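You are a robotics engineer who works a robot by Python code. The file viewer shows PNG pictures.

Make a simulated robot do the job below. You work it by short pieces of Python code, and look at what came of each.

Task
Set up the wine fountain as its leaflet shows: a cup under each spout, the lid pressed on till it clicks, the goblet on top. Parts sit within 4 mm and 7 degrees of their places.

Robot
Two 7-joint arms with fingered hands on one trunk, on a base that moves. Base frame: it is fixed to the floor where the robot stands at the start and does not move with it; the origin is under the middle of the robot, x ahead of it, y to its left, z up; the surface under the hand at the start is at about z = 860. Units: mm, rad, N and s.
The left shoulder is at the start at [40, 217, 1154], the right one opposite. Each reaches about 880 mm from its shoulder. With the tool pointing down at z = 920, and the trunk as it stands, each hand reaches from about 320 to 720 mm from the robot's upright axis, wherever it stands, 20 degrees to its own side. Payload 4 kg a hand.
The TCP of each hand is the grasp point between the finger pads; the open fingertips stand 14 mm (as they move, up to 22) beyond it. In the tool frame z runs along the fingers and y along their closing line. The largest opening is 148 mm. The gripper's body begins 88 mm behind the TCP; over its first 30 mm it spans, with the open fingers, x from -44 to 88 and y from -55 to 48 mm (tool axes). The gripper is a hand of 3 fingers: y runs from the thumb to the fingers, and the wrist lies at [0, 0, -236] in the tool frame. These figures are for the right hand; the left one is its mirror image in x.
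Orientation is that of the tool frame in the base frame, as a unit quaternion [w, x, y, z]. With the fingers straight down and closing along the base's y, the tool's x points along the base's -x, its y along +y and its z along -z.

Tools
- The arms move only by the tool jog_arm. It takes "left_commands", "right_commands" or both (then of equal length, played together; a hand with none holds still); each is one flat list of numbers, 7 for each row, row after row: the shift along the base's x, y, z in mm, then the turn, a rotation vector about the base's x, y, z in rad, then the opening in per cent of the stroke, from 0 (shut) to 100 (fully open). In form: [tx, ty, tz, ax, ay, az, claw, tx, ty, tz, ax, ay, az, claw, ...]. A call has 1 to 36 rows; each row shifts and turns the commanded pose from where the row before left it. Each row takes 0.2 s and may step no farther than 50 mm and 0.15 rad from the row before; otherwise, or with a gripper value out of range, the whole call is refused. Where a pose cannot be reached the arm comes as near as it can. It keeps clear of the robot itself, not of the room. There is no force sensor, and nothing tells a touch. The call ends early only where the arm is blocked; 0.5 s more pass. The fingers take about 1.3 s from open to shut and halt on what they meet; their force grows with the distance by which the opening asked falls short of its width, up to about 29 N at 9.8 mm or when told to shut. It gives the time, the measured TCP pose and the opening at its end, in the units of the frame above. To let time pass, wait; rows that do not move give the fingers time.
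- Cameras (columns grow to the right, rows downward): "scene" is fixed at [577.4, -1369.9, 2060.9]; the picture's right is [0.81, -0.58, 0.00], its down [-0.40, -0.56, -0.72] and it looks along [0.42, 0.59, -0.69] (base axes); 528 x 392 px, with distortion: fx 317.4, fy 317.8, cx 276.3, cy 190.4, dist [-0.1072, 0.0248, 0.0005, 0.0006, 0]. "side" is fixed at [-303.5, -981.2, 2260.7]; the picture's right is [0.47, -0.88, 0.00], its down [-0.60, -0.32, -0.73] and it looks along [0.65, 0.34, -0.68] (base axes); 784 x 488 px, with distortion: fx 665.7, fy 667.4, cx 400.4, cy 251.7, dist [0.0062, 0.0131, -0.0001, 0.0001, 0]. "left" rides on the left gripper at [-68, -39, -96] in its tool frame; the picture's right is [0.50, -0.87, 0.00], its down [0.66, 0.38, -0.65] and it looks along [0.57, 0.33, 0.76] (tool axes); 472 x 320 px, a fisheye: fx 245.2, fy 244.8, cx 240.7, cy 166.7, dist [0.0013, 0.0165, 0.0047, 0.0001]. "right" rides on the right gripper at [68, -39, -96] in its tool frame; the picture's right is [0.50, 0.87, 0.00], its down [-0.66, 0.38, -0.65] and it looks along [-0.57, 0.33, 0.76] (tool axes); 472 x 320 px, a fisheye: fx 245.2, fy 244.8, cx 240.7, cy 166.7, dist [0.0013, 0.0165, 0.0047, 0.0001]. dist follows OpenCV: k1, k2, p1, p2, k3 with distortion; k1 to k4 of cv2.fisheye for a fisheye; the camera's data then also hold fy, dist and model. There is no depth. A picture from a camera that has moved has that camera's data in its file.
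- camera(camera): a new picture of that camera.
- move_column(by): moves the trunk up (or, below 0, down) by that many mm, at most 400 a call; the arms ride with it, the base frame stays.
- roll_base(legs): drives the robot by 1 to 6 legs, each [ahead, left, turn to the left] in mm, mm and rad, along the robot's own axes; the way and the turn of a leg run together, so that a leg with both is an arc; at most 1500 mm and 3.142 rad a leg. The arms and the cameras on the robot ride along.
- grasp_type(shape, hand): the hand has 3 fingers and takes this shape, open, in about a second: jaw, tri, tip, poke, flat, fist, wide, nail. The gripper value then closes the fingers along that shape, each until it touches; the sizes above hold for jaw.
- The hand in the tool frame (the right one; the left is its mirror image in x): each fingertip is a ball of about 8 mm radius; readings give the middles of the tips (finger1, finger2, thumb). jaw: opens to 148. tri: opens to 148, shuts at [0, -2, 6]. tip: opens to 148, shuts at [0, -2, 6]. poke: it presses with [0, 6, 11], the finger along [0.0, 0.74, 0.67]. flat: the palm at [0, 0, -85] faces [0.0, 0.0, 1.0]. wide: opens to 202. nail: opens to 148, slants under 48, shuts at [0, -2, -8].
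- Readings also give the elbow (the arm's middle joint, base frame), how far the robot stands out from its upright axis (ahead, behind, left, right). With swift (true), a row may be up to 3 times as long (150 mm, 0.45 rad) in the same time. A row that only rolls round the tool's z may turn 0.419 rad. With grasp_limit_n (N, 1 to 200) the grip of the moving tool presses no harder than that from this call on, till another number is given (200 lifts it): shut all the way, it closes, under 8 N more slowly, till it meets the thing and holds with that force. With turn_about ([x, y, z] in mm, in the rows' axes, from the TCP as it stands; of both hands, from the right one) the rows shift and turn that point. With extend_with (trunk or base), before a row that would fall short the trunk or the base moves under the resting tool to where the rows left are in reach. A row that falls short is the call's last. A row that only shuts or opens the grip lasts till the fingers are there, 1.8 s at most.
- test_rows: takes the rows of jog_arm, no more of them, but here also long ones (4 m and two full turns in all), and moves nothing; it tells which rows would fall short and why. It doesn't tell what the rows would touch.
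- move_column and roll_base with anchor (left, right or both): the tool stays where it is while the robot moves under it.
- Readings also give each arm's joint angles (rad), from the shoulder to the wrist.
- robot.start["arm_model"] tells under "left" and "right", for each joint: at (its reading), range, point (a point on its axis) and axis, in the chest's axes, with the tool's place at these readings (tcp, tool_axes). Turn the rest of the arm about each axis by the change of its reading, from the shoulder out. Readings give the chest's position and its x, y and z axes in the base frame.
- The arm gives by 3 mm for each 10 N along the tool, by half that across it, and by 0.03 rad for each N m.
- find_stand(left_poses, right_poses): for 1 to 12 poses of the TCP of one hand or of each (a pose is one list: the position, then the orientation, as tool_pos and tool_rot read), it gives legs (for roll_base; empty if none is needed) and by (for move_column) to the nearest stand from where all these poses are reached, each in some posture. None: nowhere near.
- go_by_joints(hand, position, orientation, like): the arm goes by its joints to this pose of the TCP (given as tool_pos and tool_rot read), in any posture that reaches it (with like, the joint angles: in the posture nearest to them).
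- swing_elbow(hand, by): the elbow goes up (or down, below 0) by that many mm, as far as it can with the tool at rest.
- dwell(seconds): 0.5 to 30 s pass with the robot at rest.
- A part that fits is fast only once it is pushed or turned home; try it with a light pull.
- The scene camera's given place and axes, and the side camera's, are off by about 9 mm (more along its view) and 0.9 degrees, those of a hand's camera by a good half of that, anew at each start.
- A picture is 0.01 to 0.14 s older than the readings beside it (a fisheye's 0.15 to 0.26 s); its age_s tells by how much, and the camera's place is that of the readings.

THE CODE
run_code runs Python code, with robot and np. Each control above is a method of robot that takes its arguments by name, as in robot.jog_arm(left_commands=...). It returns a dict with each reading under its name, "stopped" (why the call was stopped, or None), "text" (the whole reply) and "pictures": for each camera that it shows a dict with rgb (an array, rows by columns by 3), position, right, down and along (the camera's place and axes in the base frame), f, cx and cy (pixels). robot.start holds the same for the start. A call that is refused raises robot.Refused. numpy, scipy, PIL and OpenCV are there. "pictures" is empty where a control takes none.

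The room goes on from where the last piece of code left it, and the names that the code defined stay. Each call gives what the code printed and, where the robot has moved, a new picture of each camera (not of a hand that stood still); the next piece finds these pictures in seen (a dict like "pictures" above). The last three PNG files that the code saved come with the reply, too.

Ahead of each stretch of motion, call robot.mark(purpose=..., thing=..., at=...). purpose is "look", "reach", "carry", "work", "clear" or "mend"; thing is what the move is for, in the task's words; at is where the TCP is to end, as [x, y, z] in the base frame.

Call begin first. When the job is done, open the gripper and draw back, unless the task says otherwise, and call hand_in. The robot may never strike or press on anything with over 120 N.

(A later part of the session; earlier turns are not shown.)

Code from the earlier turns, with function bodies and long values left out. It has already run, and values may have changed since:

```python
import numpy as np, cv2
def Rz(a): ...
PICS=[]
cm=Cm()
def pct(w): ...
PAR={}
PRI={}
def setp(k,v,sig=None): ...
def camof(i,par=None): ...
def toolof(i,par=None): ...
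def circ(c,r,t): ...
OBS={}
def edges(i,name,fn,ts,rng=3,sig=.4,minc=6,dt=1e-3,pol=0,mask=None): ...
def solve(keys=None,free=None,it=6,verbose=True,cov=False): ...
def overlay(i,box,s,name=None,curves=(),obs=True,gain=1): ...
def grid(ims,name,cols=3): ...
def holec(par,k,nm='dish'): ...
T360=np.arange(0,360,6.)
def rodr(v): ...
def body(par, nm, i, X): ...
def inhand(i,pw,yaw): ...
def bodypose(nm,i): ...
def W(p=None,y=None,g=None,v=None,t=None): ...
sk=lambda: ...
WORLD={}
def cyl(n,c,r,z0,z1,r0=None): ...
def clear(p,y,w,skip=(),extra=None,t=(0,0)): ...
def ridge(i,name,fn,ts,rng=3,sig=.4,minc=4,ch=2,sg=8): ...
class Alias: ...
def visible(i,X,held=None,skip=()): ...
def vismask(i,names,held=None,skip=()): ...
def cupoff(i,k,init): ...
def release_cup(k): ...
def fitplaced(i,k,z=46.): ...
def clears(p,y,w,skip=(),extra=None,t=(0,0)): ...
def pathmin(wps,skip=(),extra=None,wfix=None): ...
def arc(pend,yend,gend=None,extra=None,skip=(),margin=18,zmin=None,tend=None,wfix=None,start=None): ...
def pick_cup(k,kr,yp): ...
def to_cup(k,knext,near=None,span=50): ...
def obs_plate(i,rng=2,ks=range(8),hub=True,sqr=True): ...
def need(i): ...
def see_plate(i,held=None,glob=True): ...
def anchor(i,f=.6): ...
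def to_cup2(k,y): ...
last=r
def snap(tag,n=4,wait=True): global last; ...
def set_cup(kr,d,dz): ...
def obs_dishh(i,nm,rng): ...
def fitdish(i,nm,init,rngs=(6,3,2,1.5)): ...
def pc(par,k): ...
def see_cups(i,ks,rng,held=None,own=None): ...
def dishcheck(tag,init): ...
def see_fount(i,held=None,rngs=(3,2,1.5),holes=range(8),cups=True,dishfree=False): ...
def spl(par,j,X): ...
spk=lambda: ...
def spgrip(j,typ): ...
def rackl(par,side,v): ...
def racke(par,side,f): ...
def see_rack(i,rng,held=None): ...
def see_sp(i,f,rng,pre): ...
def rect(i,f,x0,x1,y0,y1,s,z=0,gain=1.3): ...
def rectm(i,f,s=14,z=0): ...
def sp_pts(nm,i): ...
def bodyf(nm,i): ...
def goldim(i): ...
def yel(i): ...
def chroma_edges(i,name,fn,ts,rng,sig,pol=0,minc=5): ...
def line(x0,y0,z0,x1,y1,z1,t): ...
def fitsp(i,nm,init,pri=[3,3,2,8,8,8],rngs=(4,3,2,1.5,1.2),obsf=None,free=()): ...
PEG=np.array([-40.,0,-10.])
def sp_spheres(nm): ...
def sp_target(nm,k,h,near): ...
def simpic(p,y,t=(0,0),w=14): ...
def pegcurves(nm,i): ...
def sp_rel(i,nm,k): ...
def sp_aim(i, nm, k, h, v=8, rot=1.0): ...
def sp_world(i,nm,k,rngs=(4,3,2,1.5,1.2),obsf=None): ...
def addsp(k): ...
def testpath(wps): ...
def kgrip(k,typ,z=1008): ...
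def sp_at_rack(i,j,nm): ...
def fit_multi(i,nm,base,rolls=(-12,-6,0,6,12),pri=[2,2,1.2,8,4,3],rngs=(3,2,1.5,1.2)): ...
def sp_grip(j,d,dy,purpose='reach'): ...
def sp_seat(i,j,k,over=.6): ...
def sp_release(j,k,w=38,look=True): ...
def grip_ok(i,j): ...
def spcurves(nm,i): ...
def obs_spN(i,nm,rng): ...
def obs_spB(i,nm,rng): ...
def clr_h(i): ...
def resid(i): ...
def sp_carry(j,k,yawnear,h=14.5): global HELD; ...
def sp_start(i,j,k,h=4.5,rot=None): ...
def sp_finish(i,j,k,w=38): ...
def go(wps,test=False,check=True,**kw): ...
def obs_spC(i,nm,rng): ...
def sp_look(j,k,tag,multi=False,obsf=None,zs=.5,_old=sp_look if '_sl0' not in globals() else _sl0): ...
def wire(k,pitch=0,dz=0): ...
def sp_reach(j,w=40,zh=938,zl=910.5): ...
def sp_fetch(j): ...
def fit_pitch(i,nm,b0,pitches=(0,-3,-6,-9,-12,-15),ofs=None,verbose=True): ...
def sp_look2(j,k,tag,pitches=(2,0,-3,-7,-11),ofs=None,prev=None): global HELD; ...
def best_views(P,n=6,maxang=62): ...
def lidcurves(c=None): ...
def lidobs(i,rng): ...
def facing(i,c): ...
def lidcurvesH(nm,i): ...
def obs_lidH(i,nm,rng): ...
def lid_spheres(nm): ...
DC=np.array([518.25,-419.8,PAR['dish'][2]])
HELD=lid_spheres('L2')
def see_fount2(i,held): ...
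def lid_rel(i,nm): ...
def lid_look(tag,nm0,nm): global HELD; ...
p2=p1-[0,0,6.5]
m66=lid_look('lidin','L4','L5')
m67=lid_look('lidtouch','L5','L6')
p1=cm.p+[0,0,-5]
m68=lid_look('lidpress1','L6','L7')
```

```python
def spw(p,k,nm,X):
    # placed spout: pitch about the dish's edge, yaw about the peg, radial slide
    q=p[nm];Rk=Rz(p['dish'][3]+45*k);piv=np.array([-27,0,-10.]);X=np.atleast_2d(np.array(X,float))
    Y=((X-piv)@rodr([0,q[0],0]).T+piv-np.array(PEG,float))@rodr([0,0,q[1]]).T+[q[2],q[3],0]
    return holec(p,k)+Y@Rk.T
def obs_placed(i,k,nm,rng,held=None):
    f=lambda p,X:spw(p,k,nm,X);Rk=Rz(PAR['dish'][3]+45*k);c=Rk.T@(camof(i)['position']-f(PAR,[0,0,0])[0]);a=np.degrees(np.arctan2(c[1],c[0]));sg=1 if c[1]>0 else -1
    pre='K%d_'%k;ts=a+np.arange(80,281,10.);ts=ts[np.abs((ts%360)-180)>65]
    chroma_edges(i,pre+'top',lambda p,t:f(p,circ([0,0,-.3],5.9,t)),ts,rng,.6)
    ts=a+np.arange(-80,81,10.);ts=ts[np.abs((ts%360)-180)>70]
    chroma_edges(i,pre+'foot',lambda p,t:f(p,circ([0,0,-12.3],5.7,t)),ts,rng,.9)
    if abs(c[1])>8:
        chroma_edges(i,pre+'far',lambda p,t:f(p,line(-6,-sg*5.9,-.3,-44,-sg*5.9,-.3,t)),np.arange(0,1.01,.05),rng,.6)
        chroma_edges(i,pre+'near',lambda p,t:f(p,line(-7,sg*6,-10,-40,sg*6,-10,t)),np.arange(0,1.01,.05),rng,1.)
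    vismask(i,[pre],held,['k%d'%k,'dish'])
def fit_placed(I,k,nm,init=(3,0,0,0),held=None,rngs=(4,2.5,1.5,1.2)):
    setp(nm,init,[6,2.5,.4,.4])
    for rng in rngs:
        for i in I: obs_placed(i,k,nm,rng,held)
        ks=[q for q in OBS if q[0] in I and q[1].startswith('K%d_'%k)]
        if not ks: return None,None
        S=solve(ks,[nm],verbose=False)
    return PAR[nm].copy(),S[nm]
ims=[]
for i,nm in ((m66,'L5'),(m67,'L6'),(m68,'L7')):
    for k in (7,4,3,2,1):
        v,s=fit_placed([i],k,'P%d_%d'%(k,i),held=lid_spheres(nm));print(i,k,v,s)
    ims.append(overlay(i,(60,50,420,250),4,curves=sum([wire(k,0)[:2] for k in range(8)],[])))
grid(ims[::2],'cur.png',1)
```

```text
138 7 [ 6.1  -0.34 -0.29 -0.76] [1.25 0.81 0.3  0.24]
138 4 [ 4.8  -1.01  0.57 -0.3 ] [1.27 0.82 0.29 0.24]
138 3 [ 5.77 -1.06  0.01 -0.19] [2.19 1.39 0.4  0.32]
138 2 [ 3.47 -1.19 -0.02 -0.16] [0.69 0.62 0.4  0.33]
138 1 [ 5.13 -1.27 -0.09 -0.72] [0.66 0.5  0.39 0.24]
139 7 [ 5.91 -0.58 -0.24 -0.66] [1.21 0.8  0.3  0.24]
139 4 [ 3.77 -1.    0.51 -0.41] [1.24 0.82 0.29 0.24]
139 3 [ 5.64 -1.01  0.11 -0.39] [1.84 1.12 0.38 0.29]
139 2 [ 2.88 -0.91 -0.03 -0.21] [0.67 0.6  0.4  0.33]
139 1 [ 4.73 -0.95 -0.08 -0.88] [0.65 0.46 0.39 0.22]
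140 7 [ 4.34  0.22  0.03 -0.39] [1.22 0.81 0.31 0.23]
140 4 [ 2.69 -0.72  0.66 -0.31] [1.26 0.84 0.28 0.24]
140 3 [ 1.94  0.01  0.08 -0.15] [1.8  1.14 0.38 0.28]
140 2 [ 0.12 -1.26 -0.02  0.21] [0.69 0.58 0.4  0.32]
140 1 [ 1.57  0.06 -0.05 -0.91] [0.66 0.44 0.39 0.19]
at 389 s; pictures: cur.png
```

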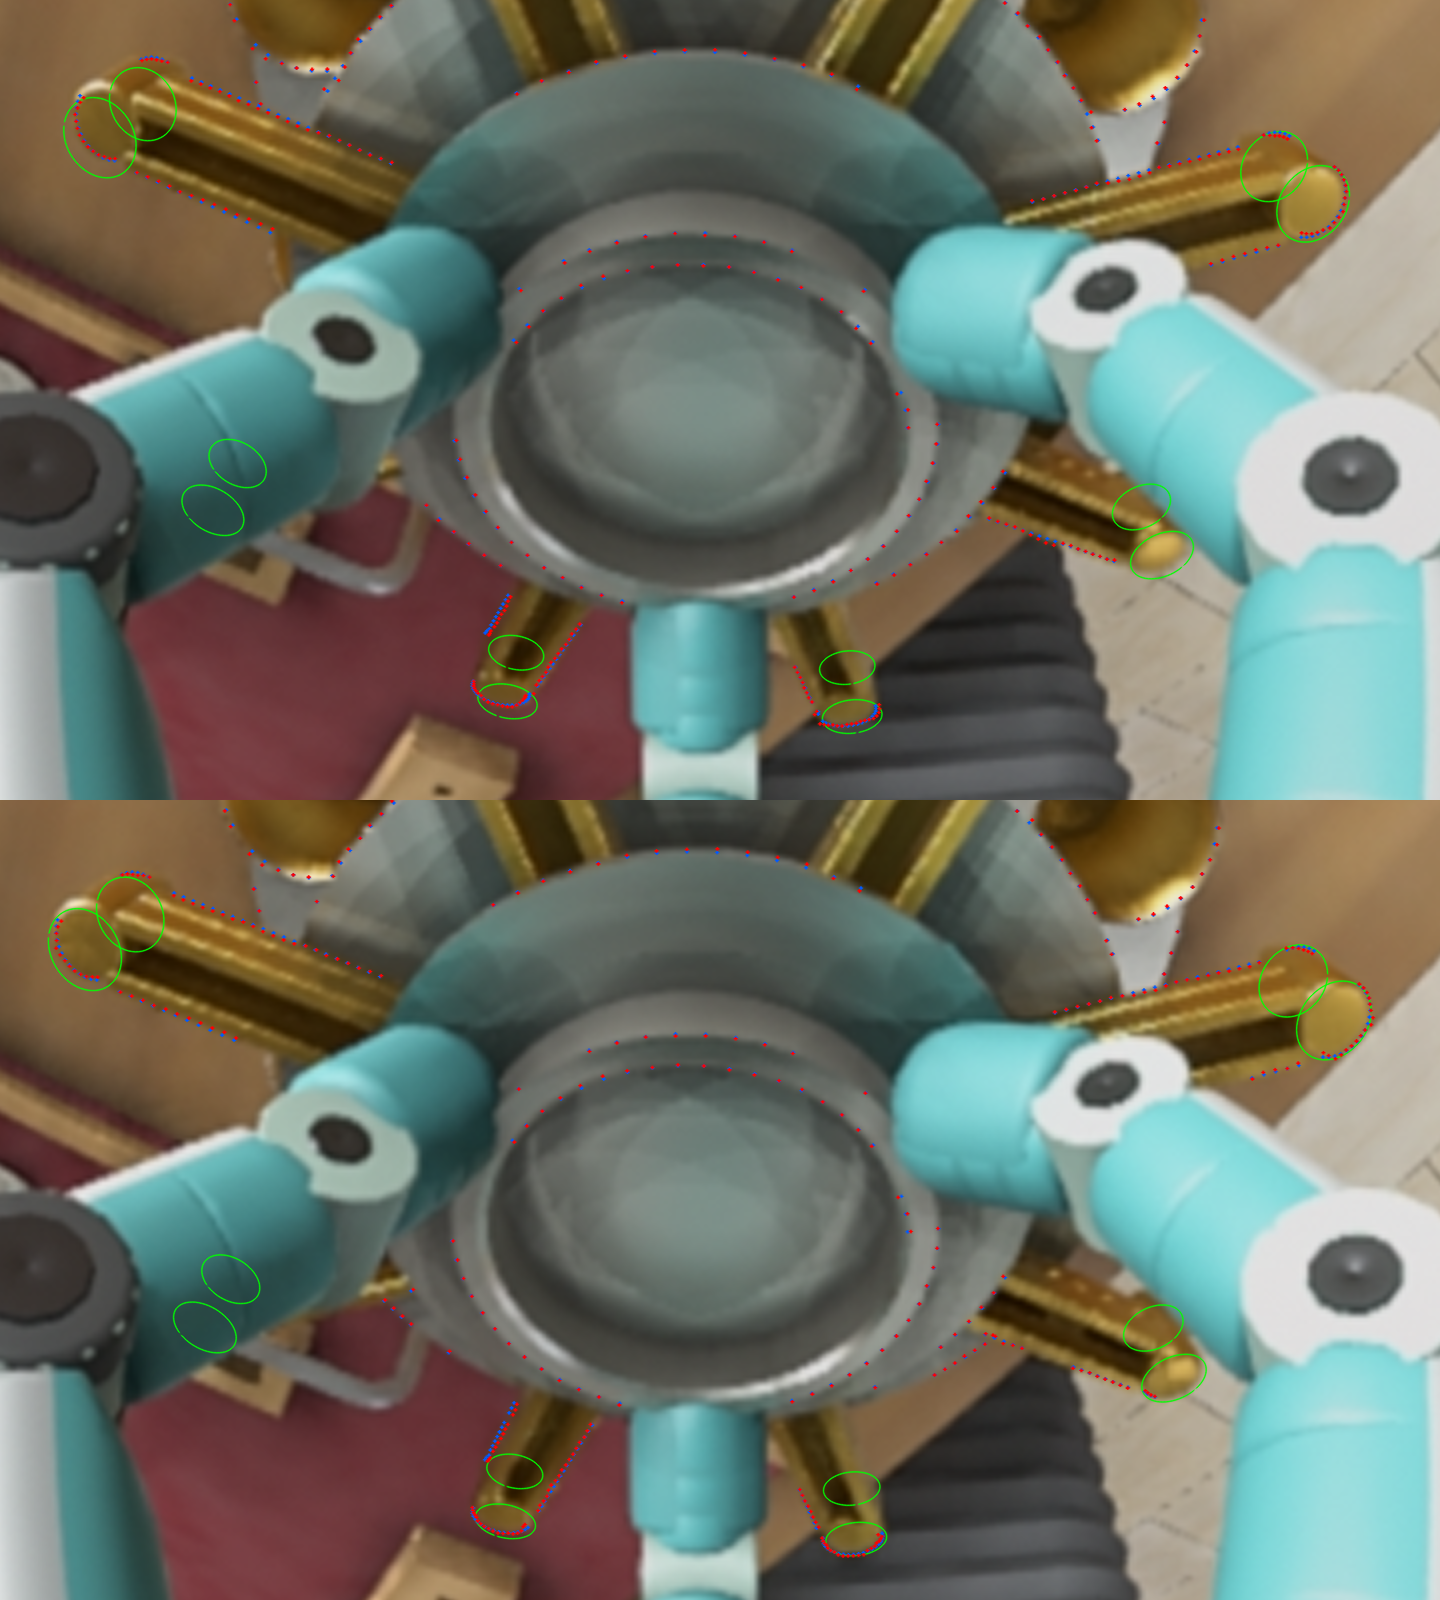

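```python
def go_press(dz,v=1.5):
    global last
    n=max(1,int(np.ceil(abs(dz)/v)));r=robot.jog_arm(right_commands=[0,0,dz/n,0,0,0,float(cm.g)]*n);last=r
    if r['stopped']: print('STOPPED',r['text'])
    else: cm.p=cm.p+[0,0,dz]
    print('t',r['clock'],r['right_tool_pos'],'err',np.array(r['right_tool_pos'])-cm.p,'w',r['right_gripper_width']);return r
robot.mark(purpose='work',thing='lid',at=[float(DC[0]),float(DC[1]),1020.])
go_press(-4.5)
m69=lid_look('lidpress2','L7','L8')
for k in (7,4,3,2,1):
    v,s=fit_placed([m69],k,'P%d_%d'%(k,m69),init=(2,0,0,0),held=HELD);print(k,v,s)
```

```text
t 389.6 [516.2, -419.6, 1019.9] err [-1.94  1.39  7.32] w 58.4
   w 58.4 [[29.5, 15.3, 3.8], [-30.6, 17.2, 4.0], [-0.2, -36.3, 5.4]] raw z 1020.1445734040094
   L8 [  0.22  -1.12 -13.62   0.32   0.62   0.  ] +- [0.13 0.09 0.17 0.2  0.25 0.01]
   flange top rel [ 0.04 -0.54 13.69] plug bottom rel [ 0.11 -0.72 -9.31] tilt [-0.19  0.46] tcp-cmd [-1.14  0.79  8.19] n [ 0.49 -0.2   0.63  0.17  0.03 -0.1 ]
7 [ 4.95  1.12  0.04 -0.15] [1.19 0.79 0.32 0.23]
4 [ 2.35 -0.2   0.64 -0.22] [1.27 0.84 0.28 0.24]
3 [ 1.54  0.98  0.09 -0.08] [1.97 1.2  0.38 0.29]
2 [ 1.68 -0.01 -0.03  0.2 ] [0.69 0.54 0.39 0.27]
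1 [ 1.7  -0.09 -0.04 -0.22] [0.67 0.45 0.39 0.2 ]
at 390 s; pictures: scene, side, cur.png
```

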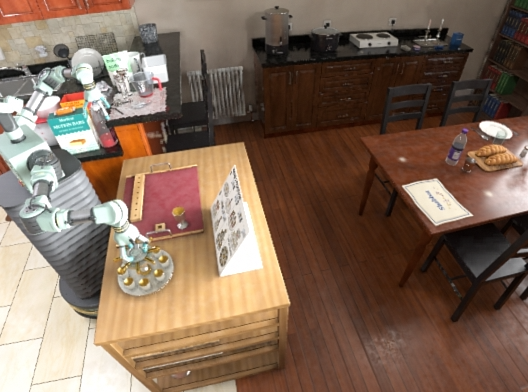

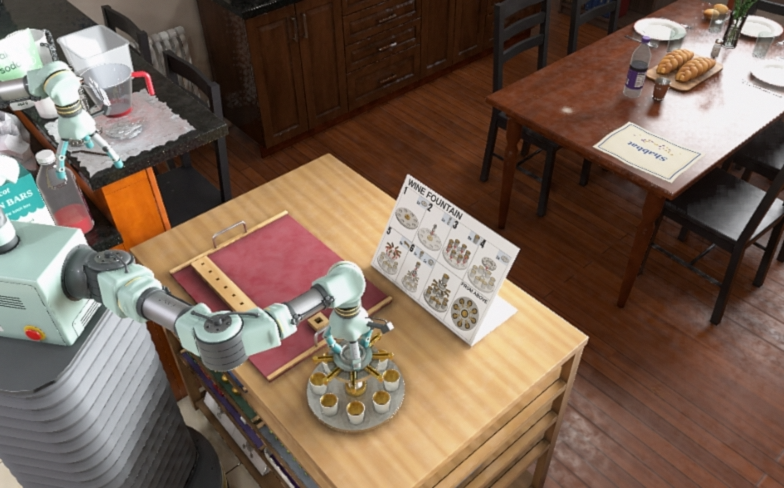

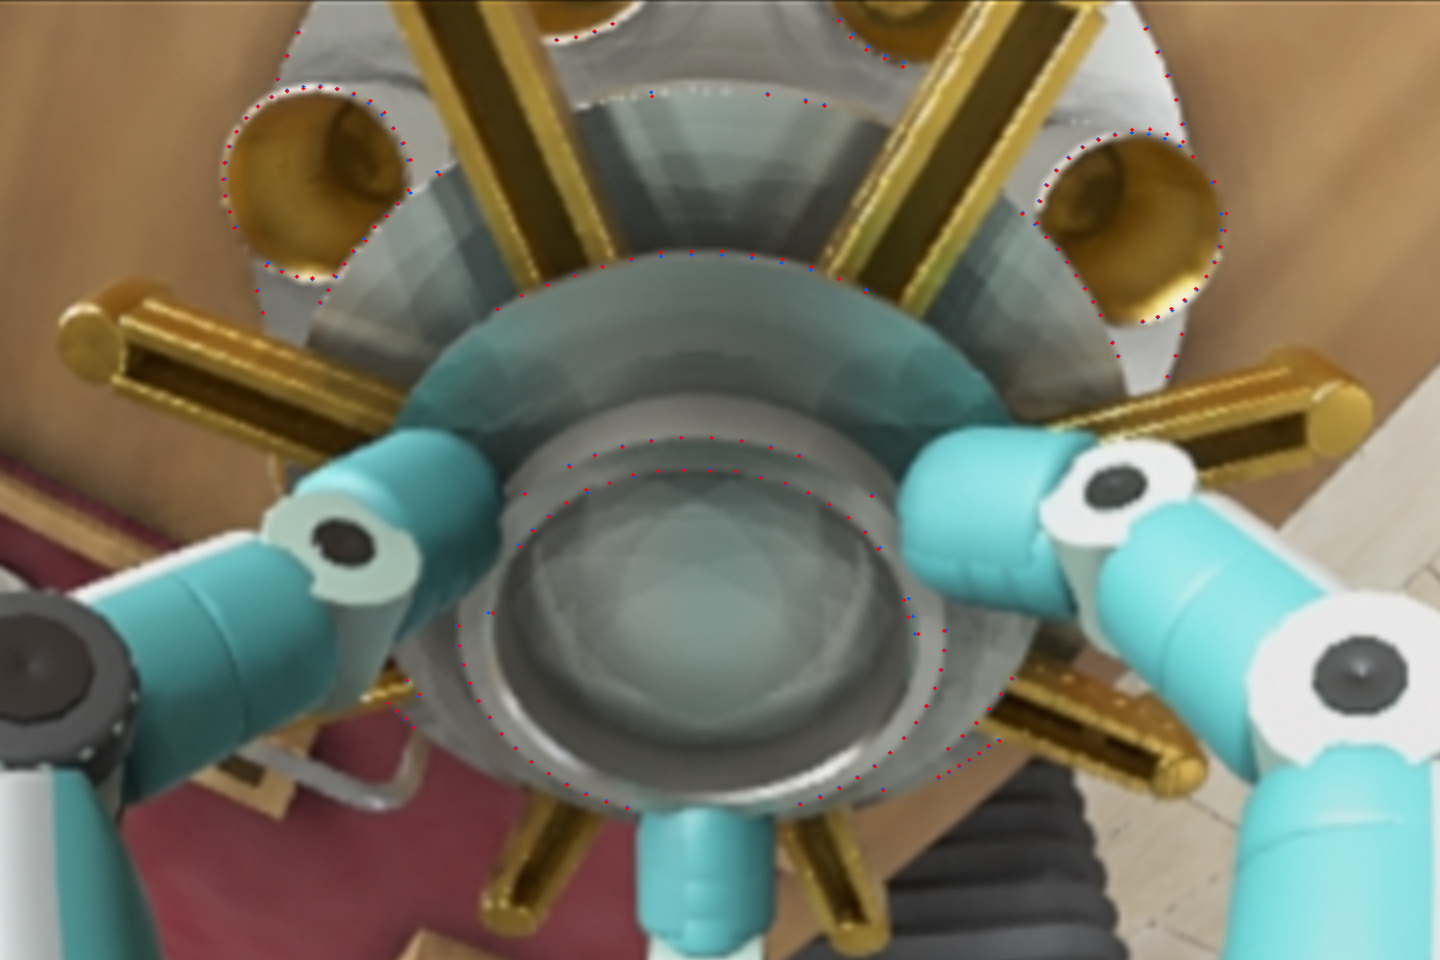

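```python
robot.mark(purpose='work',thing='lid',at=[float(DC[0]),float(DC[1]),1024.])
go([W(cm.p+[0,0,12],v=3),W(cm.p+[0,0,17],v=1.7)],ease=False)
i=m70=snap('lidpull');print(PICS[i]['w'],PICS[i]['tips'].tolist(),PICS[i]['tp'])
fitsp(i,'L9',PAR['L7'],pri=[1.5,1.5,2,2,2,.01],rngs=(2.5,1.8,1.3),obsf=obs_lidH);HELD=lid_spheres('L9')
PRI['n%d'%i]=(np.zeros(6),np.array([1.,1.,1,.2,.2,.15]))
for rng in (3,2,1.5):
    see_cups(i,range(8),rng,HELD);edges(i,'plO',lambda p,t:circ(p['plate'],p['plateD'][0],t),np.arange(0,360,3.),rng,sig=2);vismask(i,['plO'],HELD,['plate'])
    solve([k for k in sk() if k[0]==i],['n%d'%i],verbose=False,it=4)
lid_rel(i,'L9')
a=overlay(m68,(60,0,420,240),4,obs=False,curves=[circ(PAR['dish'],PAR['dishD'][0],T360)]+sum([wire(k,0)[:1] for k in range(8)],[]))
b=overlay(i,(60,0,420,240),4,obs=True,curves=[circ(PAR['dish'],PAR['dishD'][0],T360)]+sum([wire(k,0)[:1] for k in range(8)],[]))
grid([a,b],'cur.png',1)
```

```text
t 392.0 pos [516.9, -420.0, 1025.0] yaw 72.0 w 57.0 err [-1.24  0.99 -4.58] [-0.09  0.02 -0.23] q [ 1.31  2.12 -1.4   1.47 -2.02  1.86 -0.62] chest 1222.2
57.0 [[29.6, 16.4, 4.9], [-30.0, 18.4, 5.4], [-0.7, -35.6, 5.5]] [ 516.55 -420.65 1025.07]
   L9 [  0.18  -0.46 -15.2   -0.52   0.8    0.  ] +- [0.15 0.1  0.19 0.21 0.26 0.01]
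   flange top rel [-0.52 -0.23 16.36] plug bottom rel [-0.49 -0.52 -6.64] tilt [-0.08  0.72] tcp-cmd [-0.86  0.88 -4.53] n [ 0.72  0.53 -0.02  0.01  0.09 -0.16]
at 392 s; pictures: scene, right, side, cur.png
```

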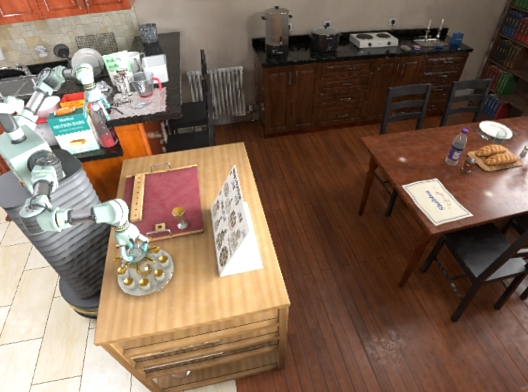

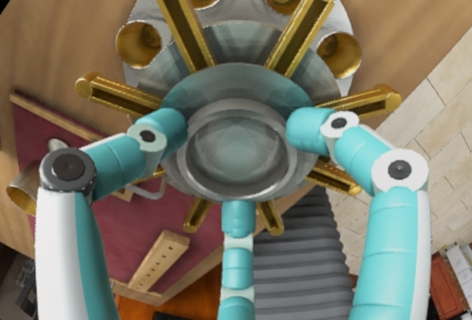

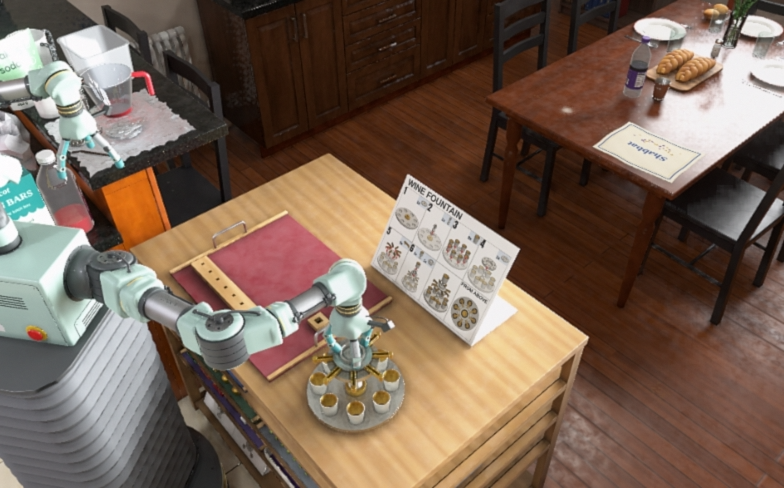

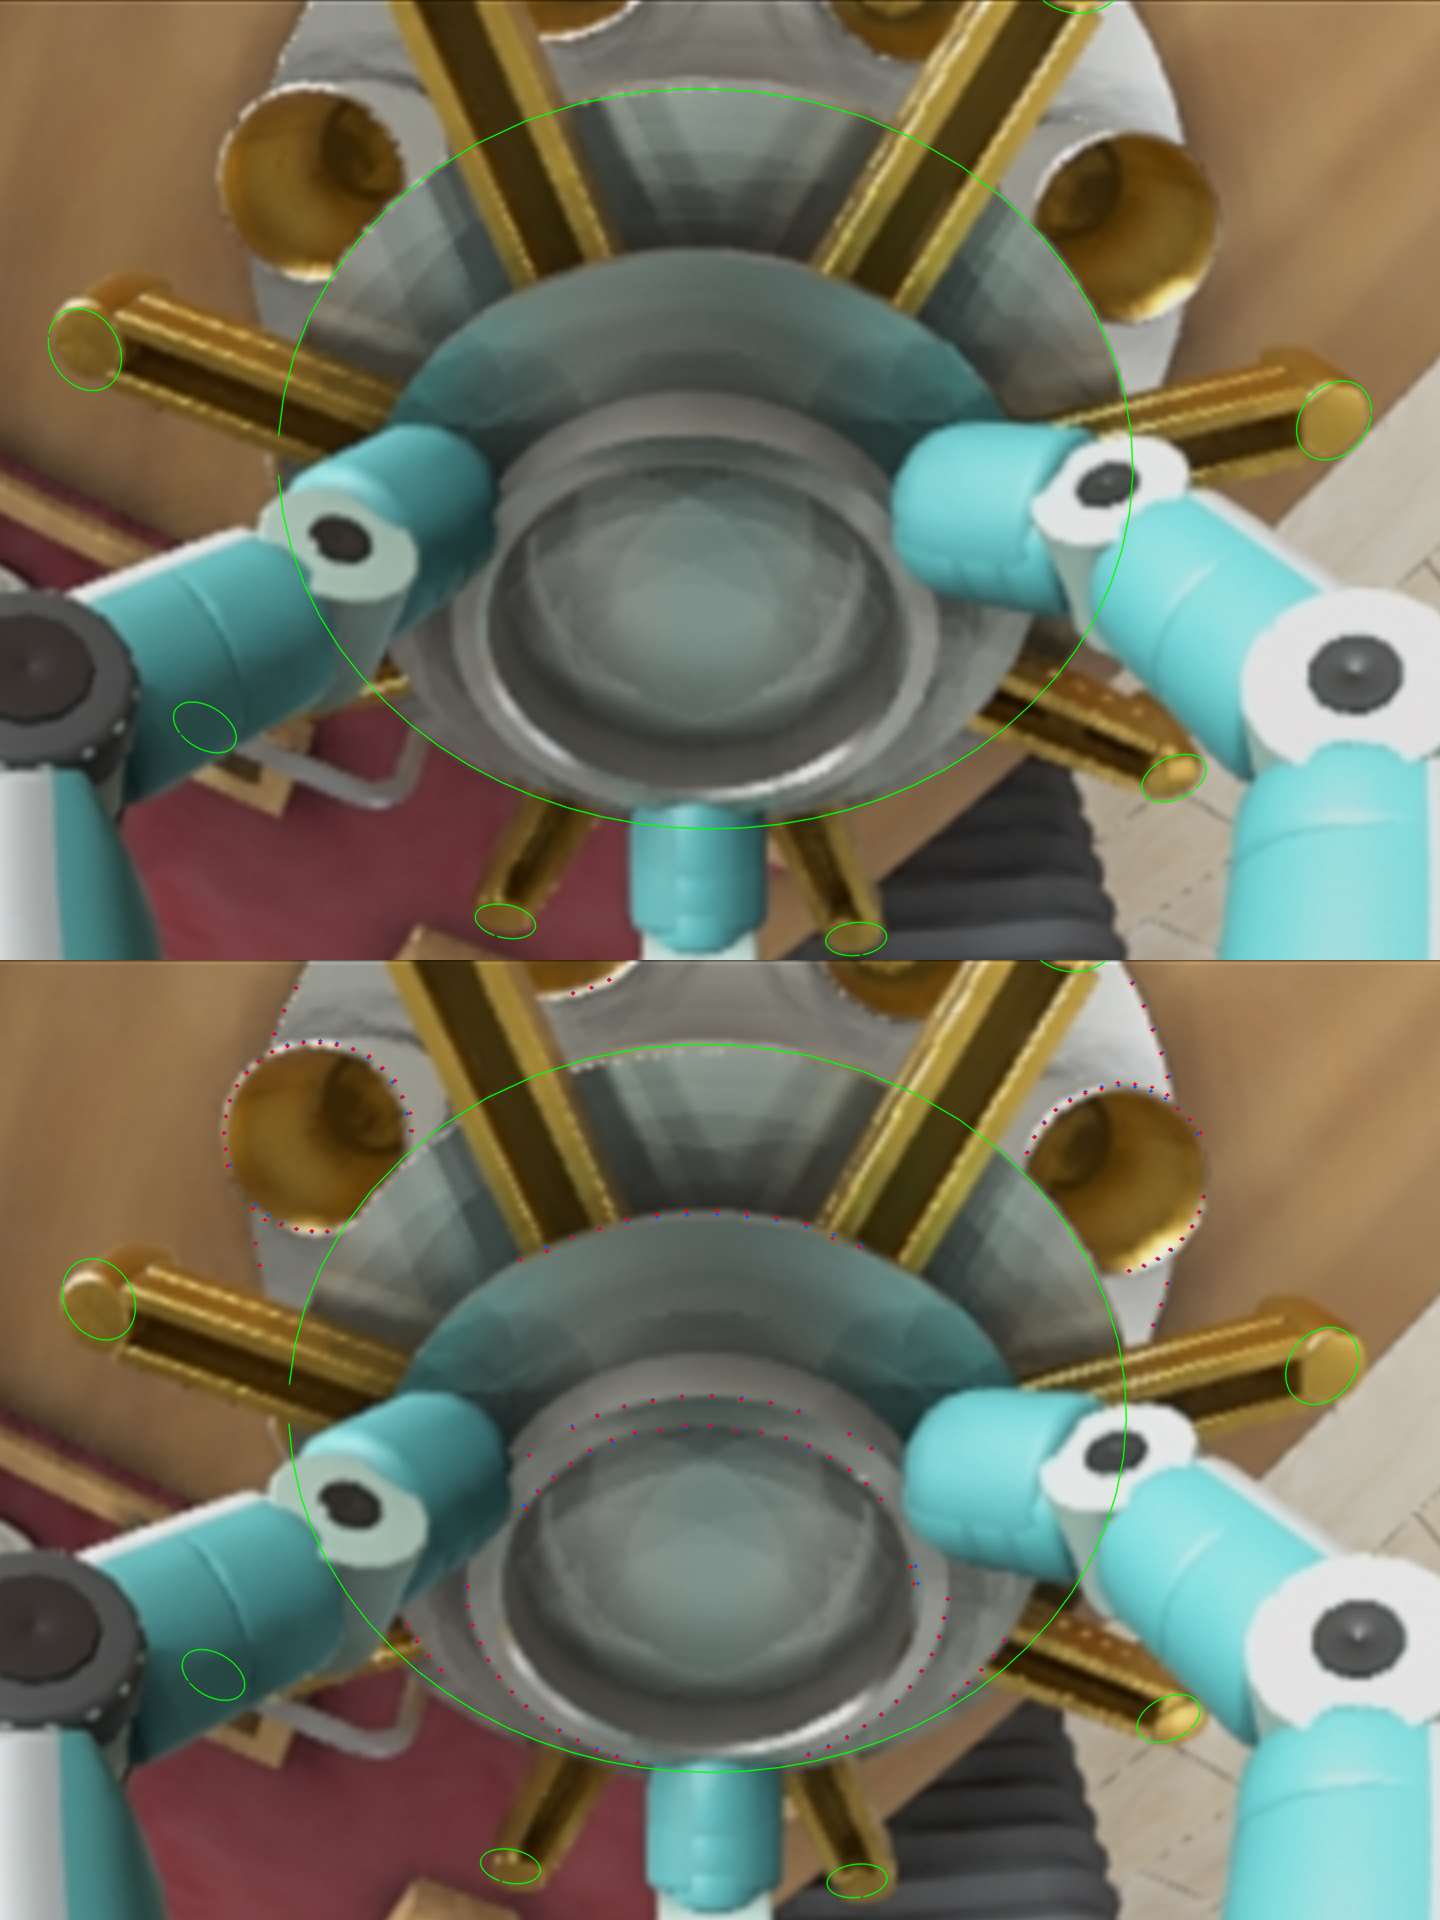

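```python
def dish_z(i,held):
    setp('dtmp',[*PAR['dish'][:3]+[0,0,1.3]],[1,1,4])
    ts=np.concatenate([PAR['dish'][3]+45*k+np.arange(11,35,2.) for k in range(8)])
    for rng in (3,2,1.3):
        edges(i,'dtmp',lambda p,t:circ(p['dtmp'],p['dishD'][0],t),ts,rng,sig=.8,minc=3);vismask(i,['dtmp'],held,['dish','dishboss','col','colpeg']+['k%d'%k for k in range(8)])
        S=solve([(i,'dtmp')],['dtmp'],verbose=False)
    n=len(OBS.pop((i,'dtmp'))['ts']);return PAR['dtmp']-PAR['dish'][:3],S['dtmp'],n
for i,nm in ((m66,'L5'),(m68,'L7'),(m69,'L8'),(m70,'L9')): print(i,dish_z(i,lid_spheres(nm)))
sv=PAR['dish'].copy();PAR['dish'][2]+=2.65
for k in (7,4,3,2,1):
    v,s=fit_placed([m70],k,'P%d_%d'%(k,m70),init=(2,0,0,0),held=HELD);print(k,v,s)
PAR['dish']=sv
```

```text
138 (array([ 0.1 , -0.01,  0.59]), array([0.13, 0.1 , 0.61]), 32)
140 (array([ 0.03, -0.06, -0.1 ]), array([0.12, 0.11, 0.24]), 36)
141 (array([ 0.22, -0.62, -0.41]), array([0.14, 0.1 , 0.35]), 38)
142 (array([-0.46, -0.36, -1.59]), array([0.14, 0.09, 0.77]), 33)
7 [ 7.08  3.5  -0.06  0.35] [1.13 0.75 0.32 0.22]
4 [ 2.99  0.67  0.77 -0.18] [1.27 0.84 0.28 0.24]
3 [ 1.58  2.09 -0.01  0.24] [2.32 1.42 0.4  0.32]
2 [ 1.72  2.02 -0.13  0.55] [0.68 0.52 0.39 0.26]
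1 [1.43 1.81 0.02 0.83] [0.68 0.44 0.39 0.19]
at 392 s; pictures: none, as the robot has not moved
```

```python
robot.mark(purpose='work',thing='lid',at=[float(DC[0]),float(DC[1]),1021.])
go([W(cm.p+[.2,0,-9],v=2)],ease=False)
m71=lid_look('lidback','L7','L10')
for k in (7,4,3,2,1):
    v,s=fit_placed([m71],k,'P%d_%d'%(k,m71),init=(2,0,0,0),held=HELD);print(k,v,s)
```

```text
t 393.6 pos [515.7, -419.7, 1021.6] yaw 72.0 w 57.1 err [-2.64  1.29  1.02] [-0.21 -0.21 -0.23] q [ 1.32  2.12 -1.42  1.47 -2.02  1.84 -0.61] chest 1221.8
   w 57.0 [[29.6, 16.4, 4.9], [-30.0, 18.4, 5.4], [-0.7, -35.6, 5.5]] raw z 1021.6646429593854
   L10 [  0.09  -0.64 -14.27  -0.27   0.69   0.  ] +- [0.14 0.09 0.18 0.19 0.25 0.01]
   flange top rel [ 0.13 -0.56 13.88] plug bottom rel [ 0.18 -0.76 -9.12] tilt [-0.12  0.52] tcp-cmd [-0.61  0.7   1.05] n [ 1.19 -0.2  -0.03  0.2   0.19 -0.14]
7 [5.38 2.65 0.21 0.56] [1.18 0.78 0.32 0.22]
4 [0.47 1.68 0.56 0.28] [1.33 0.89 0.25 0.25]
3 [ 0.48  2.86 -0.02  0.36] [2.28 1.42 0.4  0.32]
2 [ 0.66  1.45 -0.09  0.83] [0.7  0.49 0.39 0.24]
1 [ 2.33  1.58 -0.04  0.36] [0.67 0.43 0.39 0.2 ]
at 394 s; pictures: scene, right, side, cur.png
```

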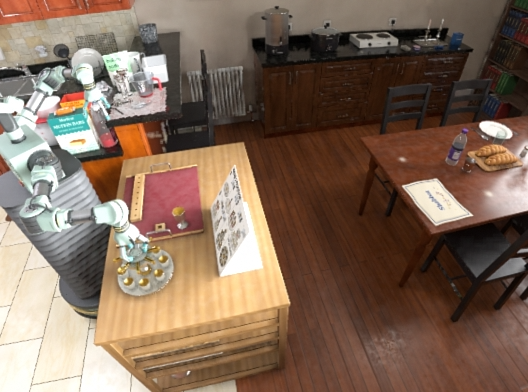

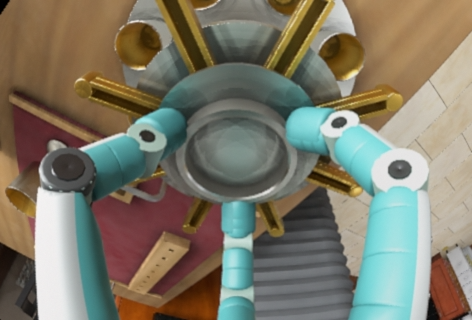

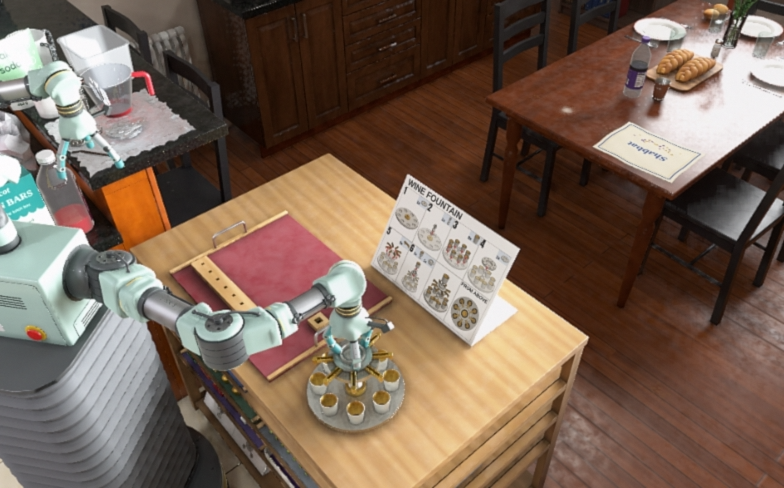

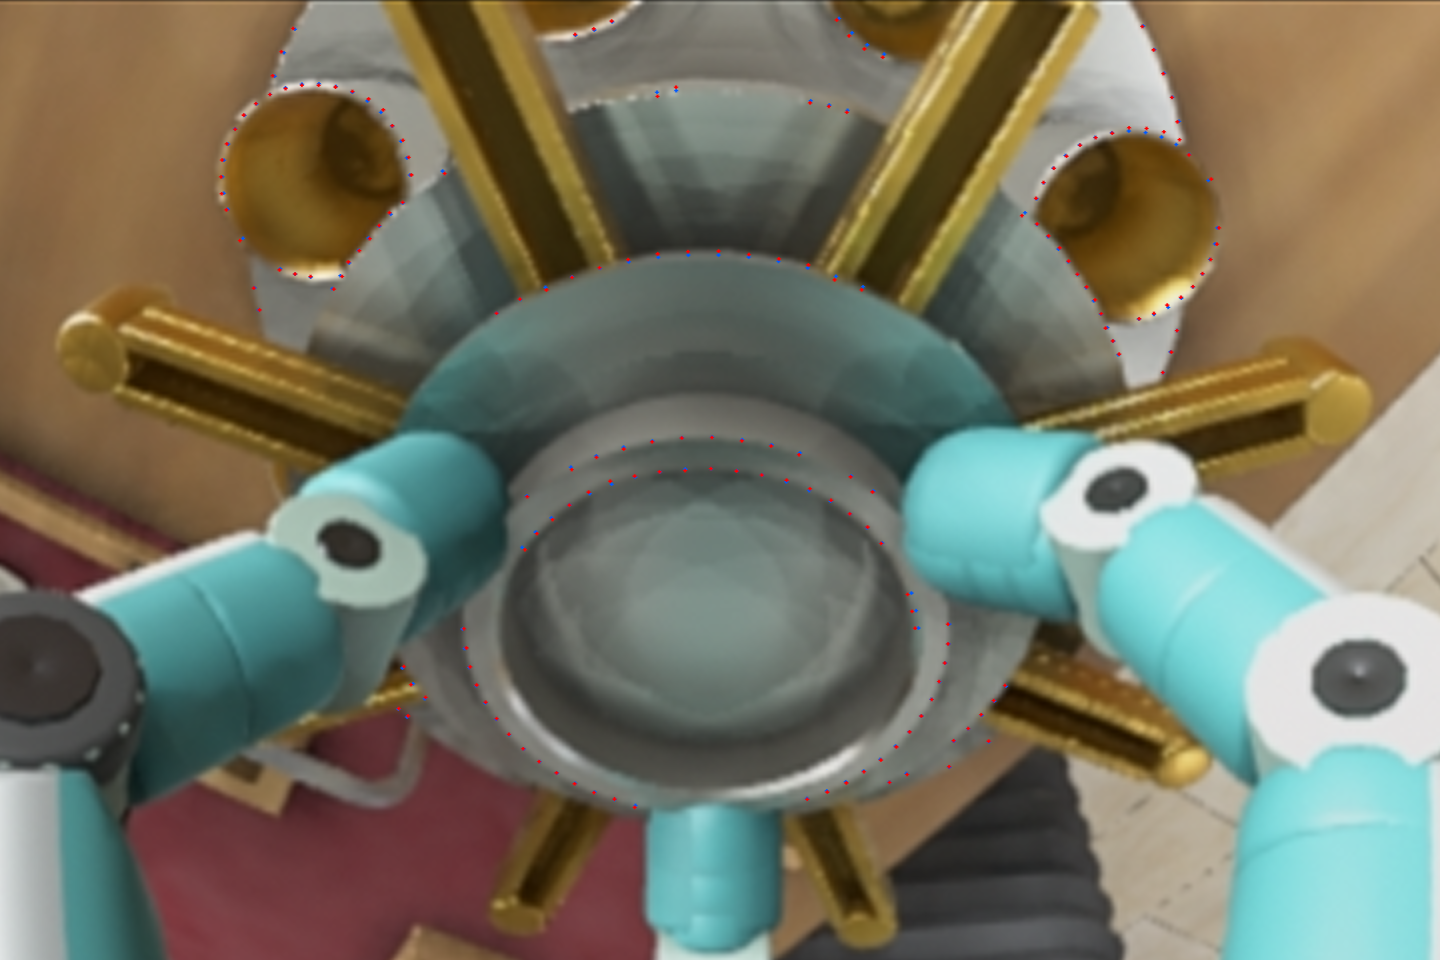

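```python
robot.mark(purpose='clear',thing='lid',at=[float(DC[0]),float(DC[1]),1055.])
p0=cm.p.copy()
go([W(p0+[0,0,3.8],cm.yaw-1.1,v=1.9),W(p0+[0,0,4.6],g=pct(58),v=.8),W(p0+[0,0,5.5],g=pct(78),v=.4),W(p0+[0,0,45],g=pct(84),v=14)],ease=False)
m72=snap('lidrel')
cyl('lid',DC,46,1003,1007.5);cyl('lid2',DC,30,1007,1019.5)
i=m72;PRI['n%d'%i]=(np.zeros(6),np.array([1.,1.,1,.2,.2,.15]));see_fount2(i,None)
fitsp(i,'L11',inhand(i,DC+[0,0,13.7],cm.yaw),pri=[1.5,1.5,1.5,1,1,.01],rngs=(2.5,1.8,1.3),obsf=obs_lidH);lid_rel(i,'L11')
for k in range(8):
    v,s=fit_placed([i],k,'P%d_%d'%(k,i),init=(2,0,0,0));print(k,v,s)
overlay(i,(90,0,390,240),5,name='cur.png',curves=sum([wire(k,0)[:1] for k in range(8)],[]));
```

```text
t 396.9 pos [515.6, -418.9, 1063.5] yaw 70.9 w 83.2 err [-2.74  2.09 -2.08] [ 0.07 -0.01 -0.12] q [ 1.25  2.13 -1.29  1.45 -2.04  1.96 -0.66] chest 1225.5
   L11 [  0.34  -1.51 -56.5   -0.11   0.37   0.21] +- [0.08 0.06 0.17 0.21 0.24 0.01]
   flange top rel [-0.01  0.57 12.85] plug bottom rel [  0.03   0.46 -10.15] tilt [-0.11  0.29] tcp-cmd [-1.76  1.84 -2.75] n [ 0.09  0.71 -0.57 -0.22 -0.11 -0.15]
0 [ 1.32  2.11 -0.01  0.21] [2.86 1.32 0.4  0.3 ]
1 [0.82 0.42 0.01 0.58] [0.99 0.41 0.39 0.18]
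2 [ 2.83  0.14  0.02 -0.04] [0.95 0.42 0.39 0.17]
3 [ 4.25 -1.37 -0.11  0.17] [1.61 0.94 0.38 0.25]
4 [-0.2   1.35  0.23  0.22] [2.32 1.16 0.21 0.27]
5 [ 2.7   0.82 -0.    0.25] [4.44 0.97 0.4  0.23]
6 [ 3.88  0.61 -0.01  0.52] [4.35 1.02 0.4  0.24]
7 [ 6.86  3.51 -0.36  0.09] [1.58 0.79 0.3  0.21]
at 397 s; pictures: scene, right, side, cur.png
```

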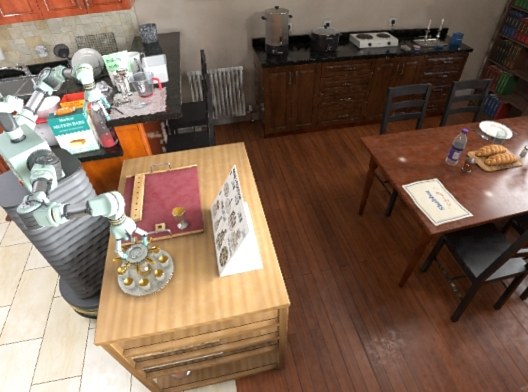

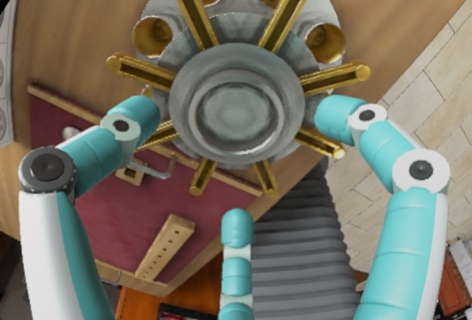

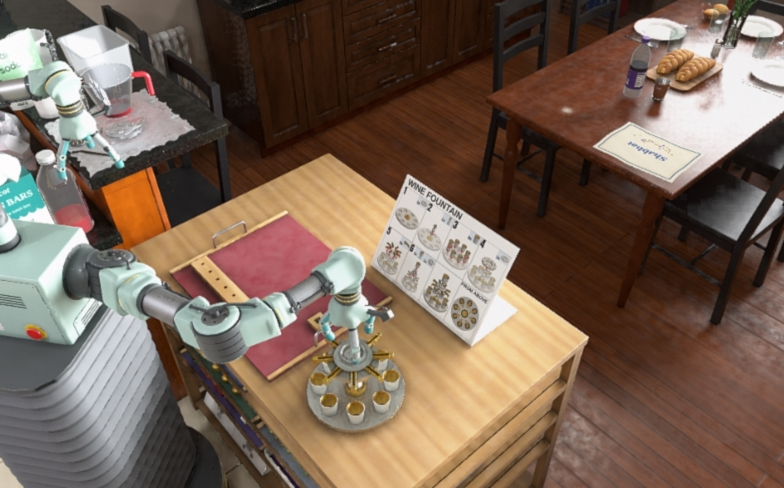

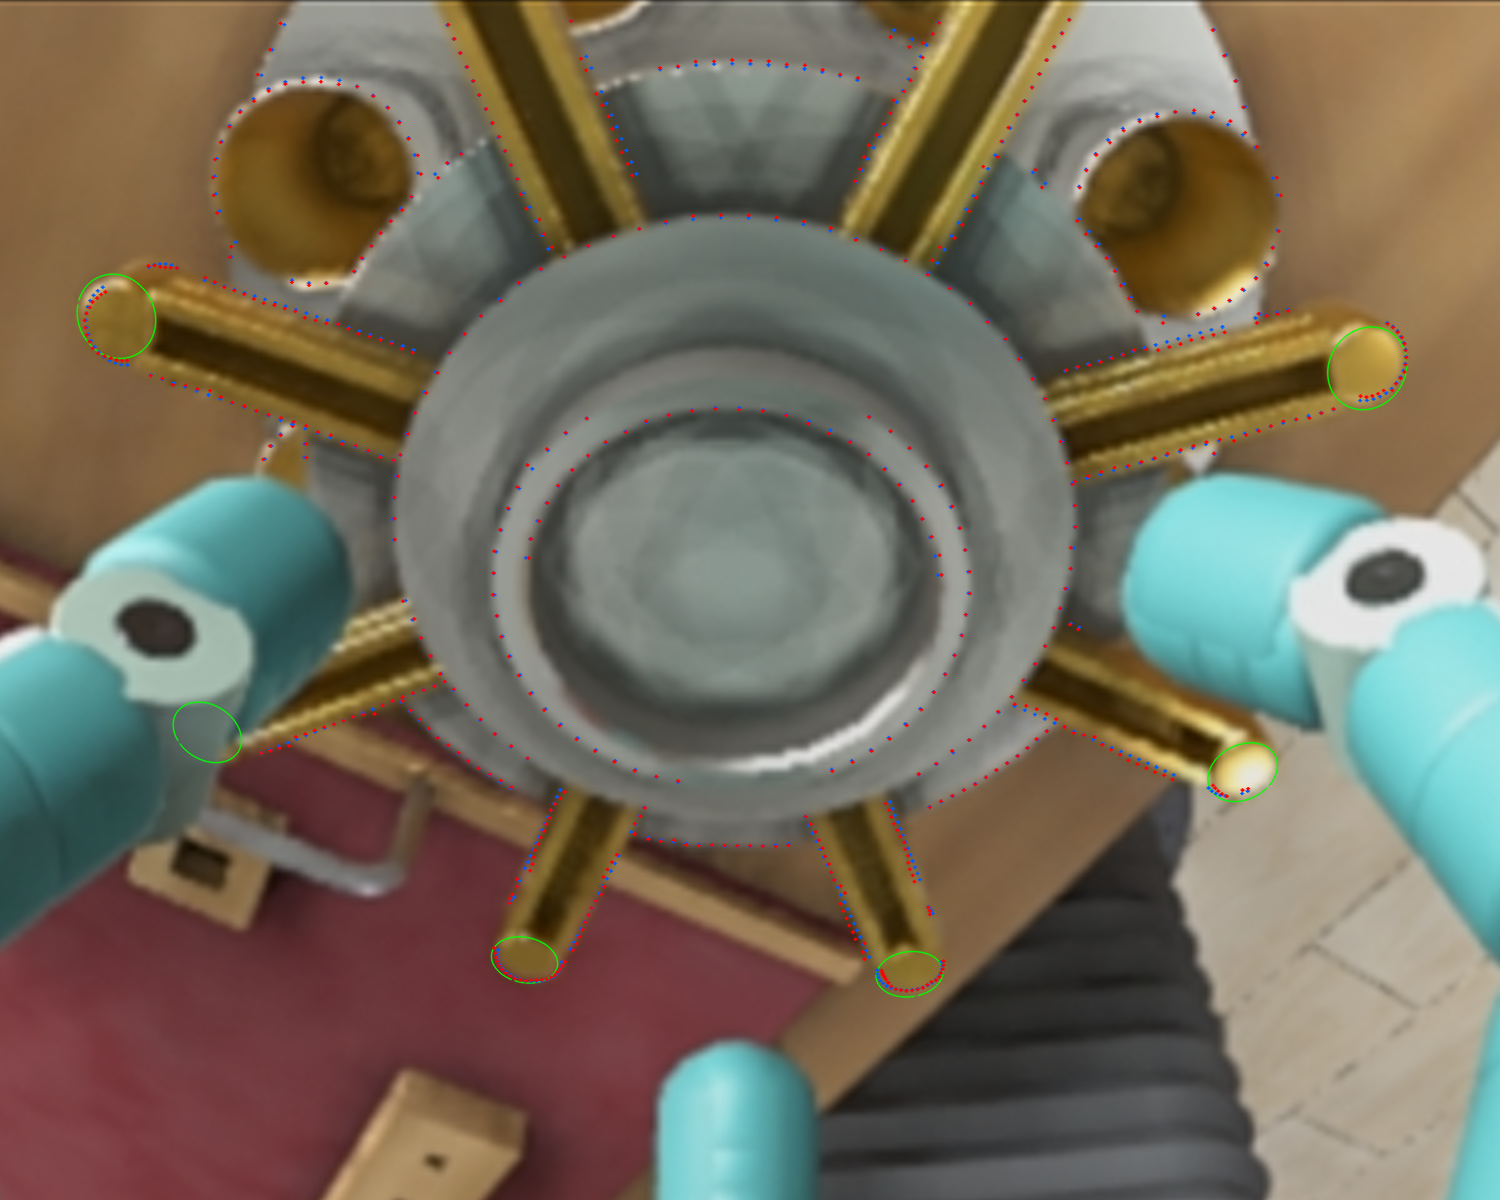

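```python
LC=bodypose('L11',m72)[0].copy();print(LC)
G0=PAR['gob'][:3].copy();cyl('gob',G0,29,866,974)
yg=cm.yaw
tgt=np.r_[G0[:2]-(Rz(yg)@[0,-.8,0])[:2],966.]+[1.8,-1.5,4]
wp,cl=arc(tgt+[0,0,34],yg,pct(82),tend=(0,0),margin=20);print(cl,[np.round(x['p']) for x in wp],clear(tgt-[1.8,-1.5,7],yg,82),clear(tgt-[1.8,-1.5,7],yg,82,skip=['gob']),clear(tgt-[1.8,-1.5,7],yg,57))
robot.mark(purpose='reach',thing='goblet',at=[float(G0[0]),float(G0[1]),964.])
go(wp+[W(tgt,v=12)])
m73=snap('gobpre')
GH=G0[2]-PAR['gobF'][1];print('rim to foot edge',GH)
setp('gobS',[PAR['gob'][3],GH,PAR['gobF'][0]],[.4,1,.4])
def obs_gobH(i,nm,rng,foot=True):
    f=lambda p,X:body(p,nm,i,X);O,R_=bodypose(nm,i);c=R_.T@(camof(i)['position']-O);a=np.degrees(np.arctan2(c[1],c[0]))
    ridge(i,'h_rim',lambda p,t:f(p,circ([0,0,0],p['gobS'][0],t)),a+np.arange(-180,180,5.),rng,sig=.6)
    if foot: edges(i,'h_gfoot',lambda p,t:f(p,circ([0,0,-p['gobS'][1]],p['gobS'][2],t)),a+np.arange(-66,67,6.),rng,sig=.5,minc=3)
    vismask(i,['h_rim'],None,list(WORLD))
def gobcurves(nm,i):
    f=bodyf(nm,i);S=PAR['gobS'];return [f(circ([0,0,0],S[0],T360)),f(circ([0,0,-S[1]],S[2],T360))]
b=inhand(m73,G0,cm.yaw);print(b)
fitsp(m73,'G0',b,pri=[2,2,1,.3,.3,.01],rngs=(4,2.5,1.5),obsf=obs_gobH);resid(m73);print('tcp-cmd',toolof(m73)[0]-cm.p)
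overlay(m73,(110,20,360,260),5,name='cur.png');
```

```text
[ 518.24 -419.23 1006.34]
(np.float64(20.9), 'gob') [array([ 685., -314., 1066.]), array([ 762., -264., 1004.])] (9.700000000000053, 'gob') (40.255990046855935, 'hR') (-2.8000000000000327, 'gob')
t 400.3 pos [760.1, -262.1, 967.4] yaw 70.9 w 82.9 err [-2.1   1.95 -2.6 ] [ 0.35  0.11 -0.12] q [ 0.99  1.49 -0.99  1.33 -2.22  1.9  -0.15] chest 1225.0
rim to foot edge 100.97550388713057
[-0.23 -0.89  5.41 -0.09  0.3   0.05]
   G0 [ 0.56 -0.4   5.43 -0.13  0.47  0.05] +- [0.09 0.07 0.13 0.08 0.07 0.01]
   h_rim 64 -0.04 0.40;   h_gfoot 23 0.06 0.17;
tcp-cmd [-1.81  1.78 -2.21]
at 401 s; pictures: scene, right, side, cur.png
```

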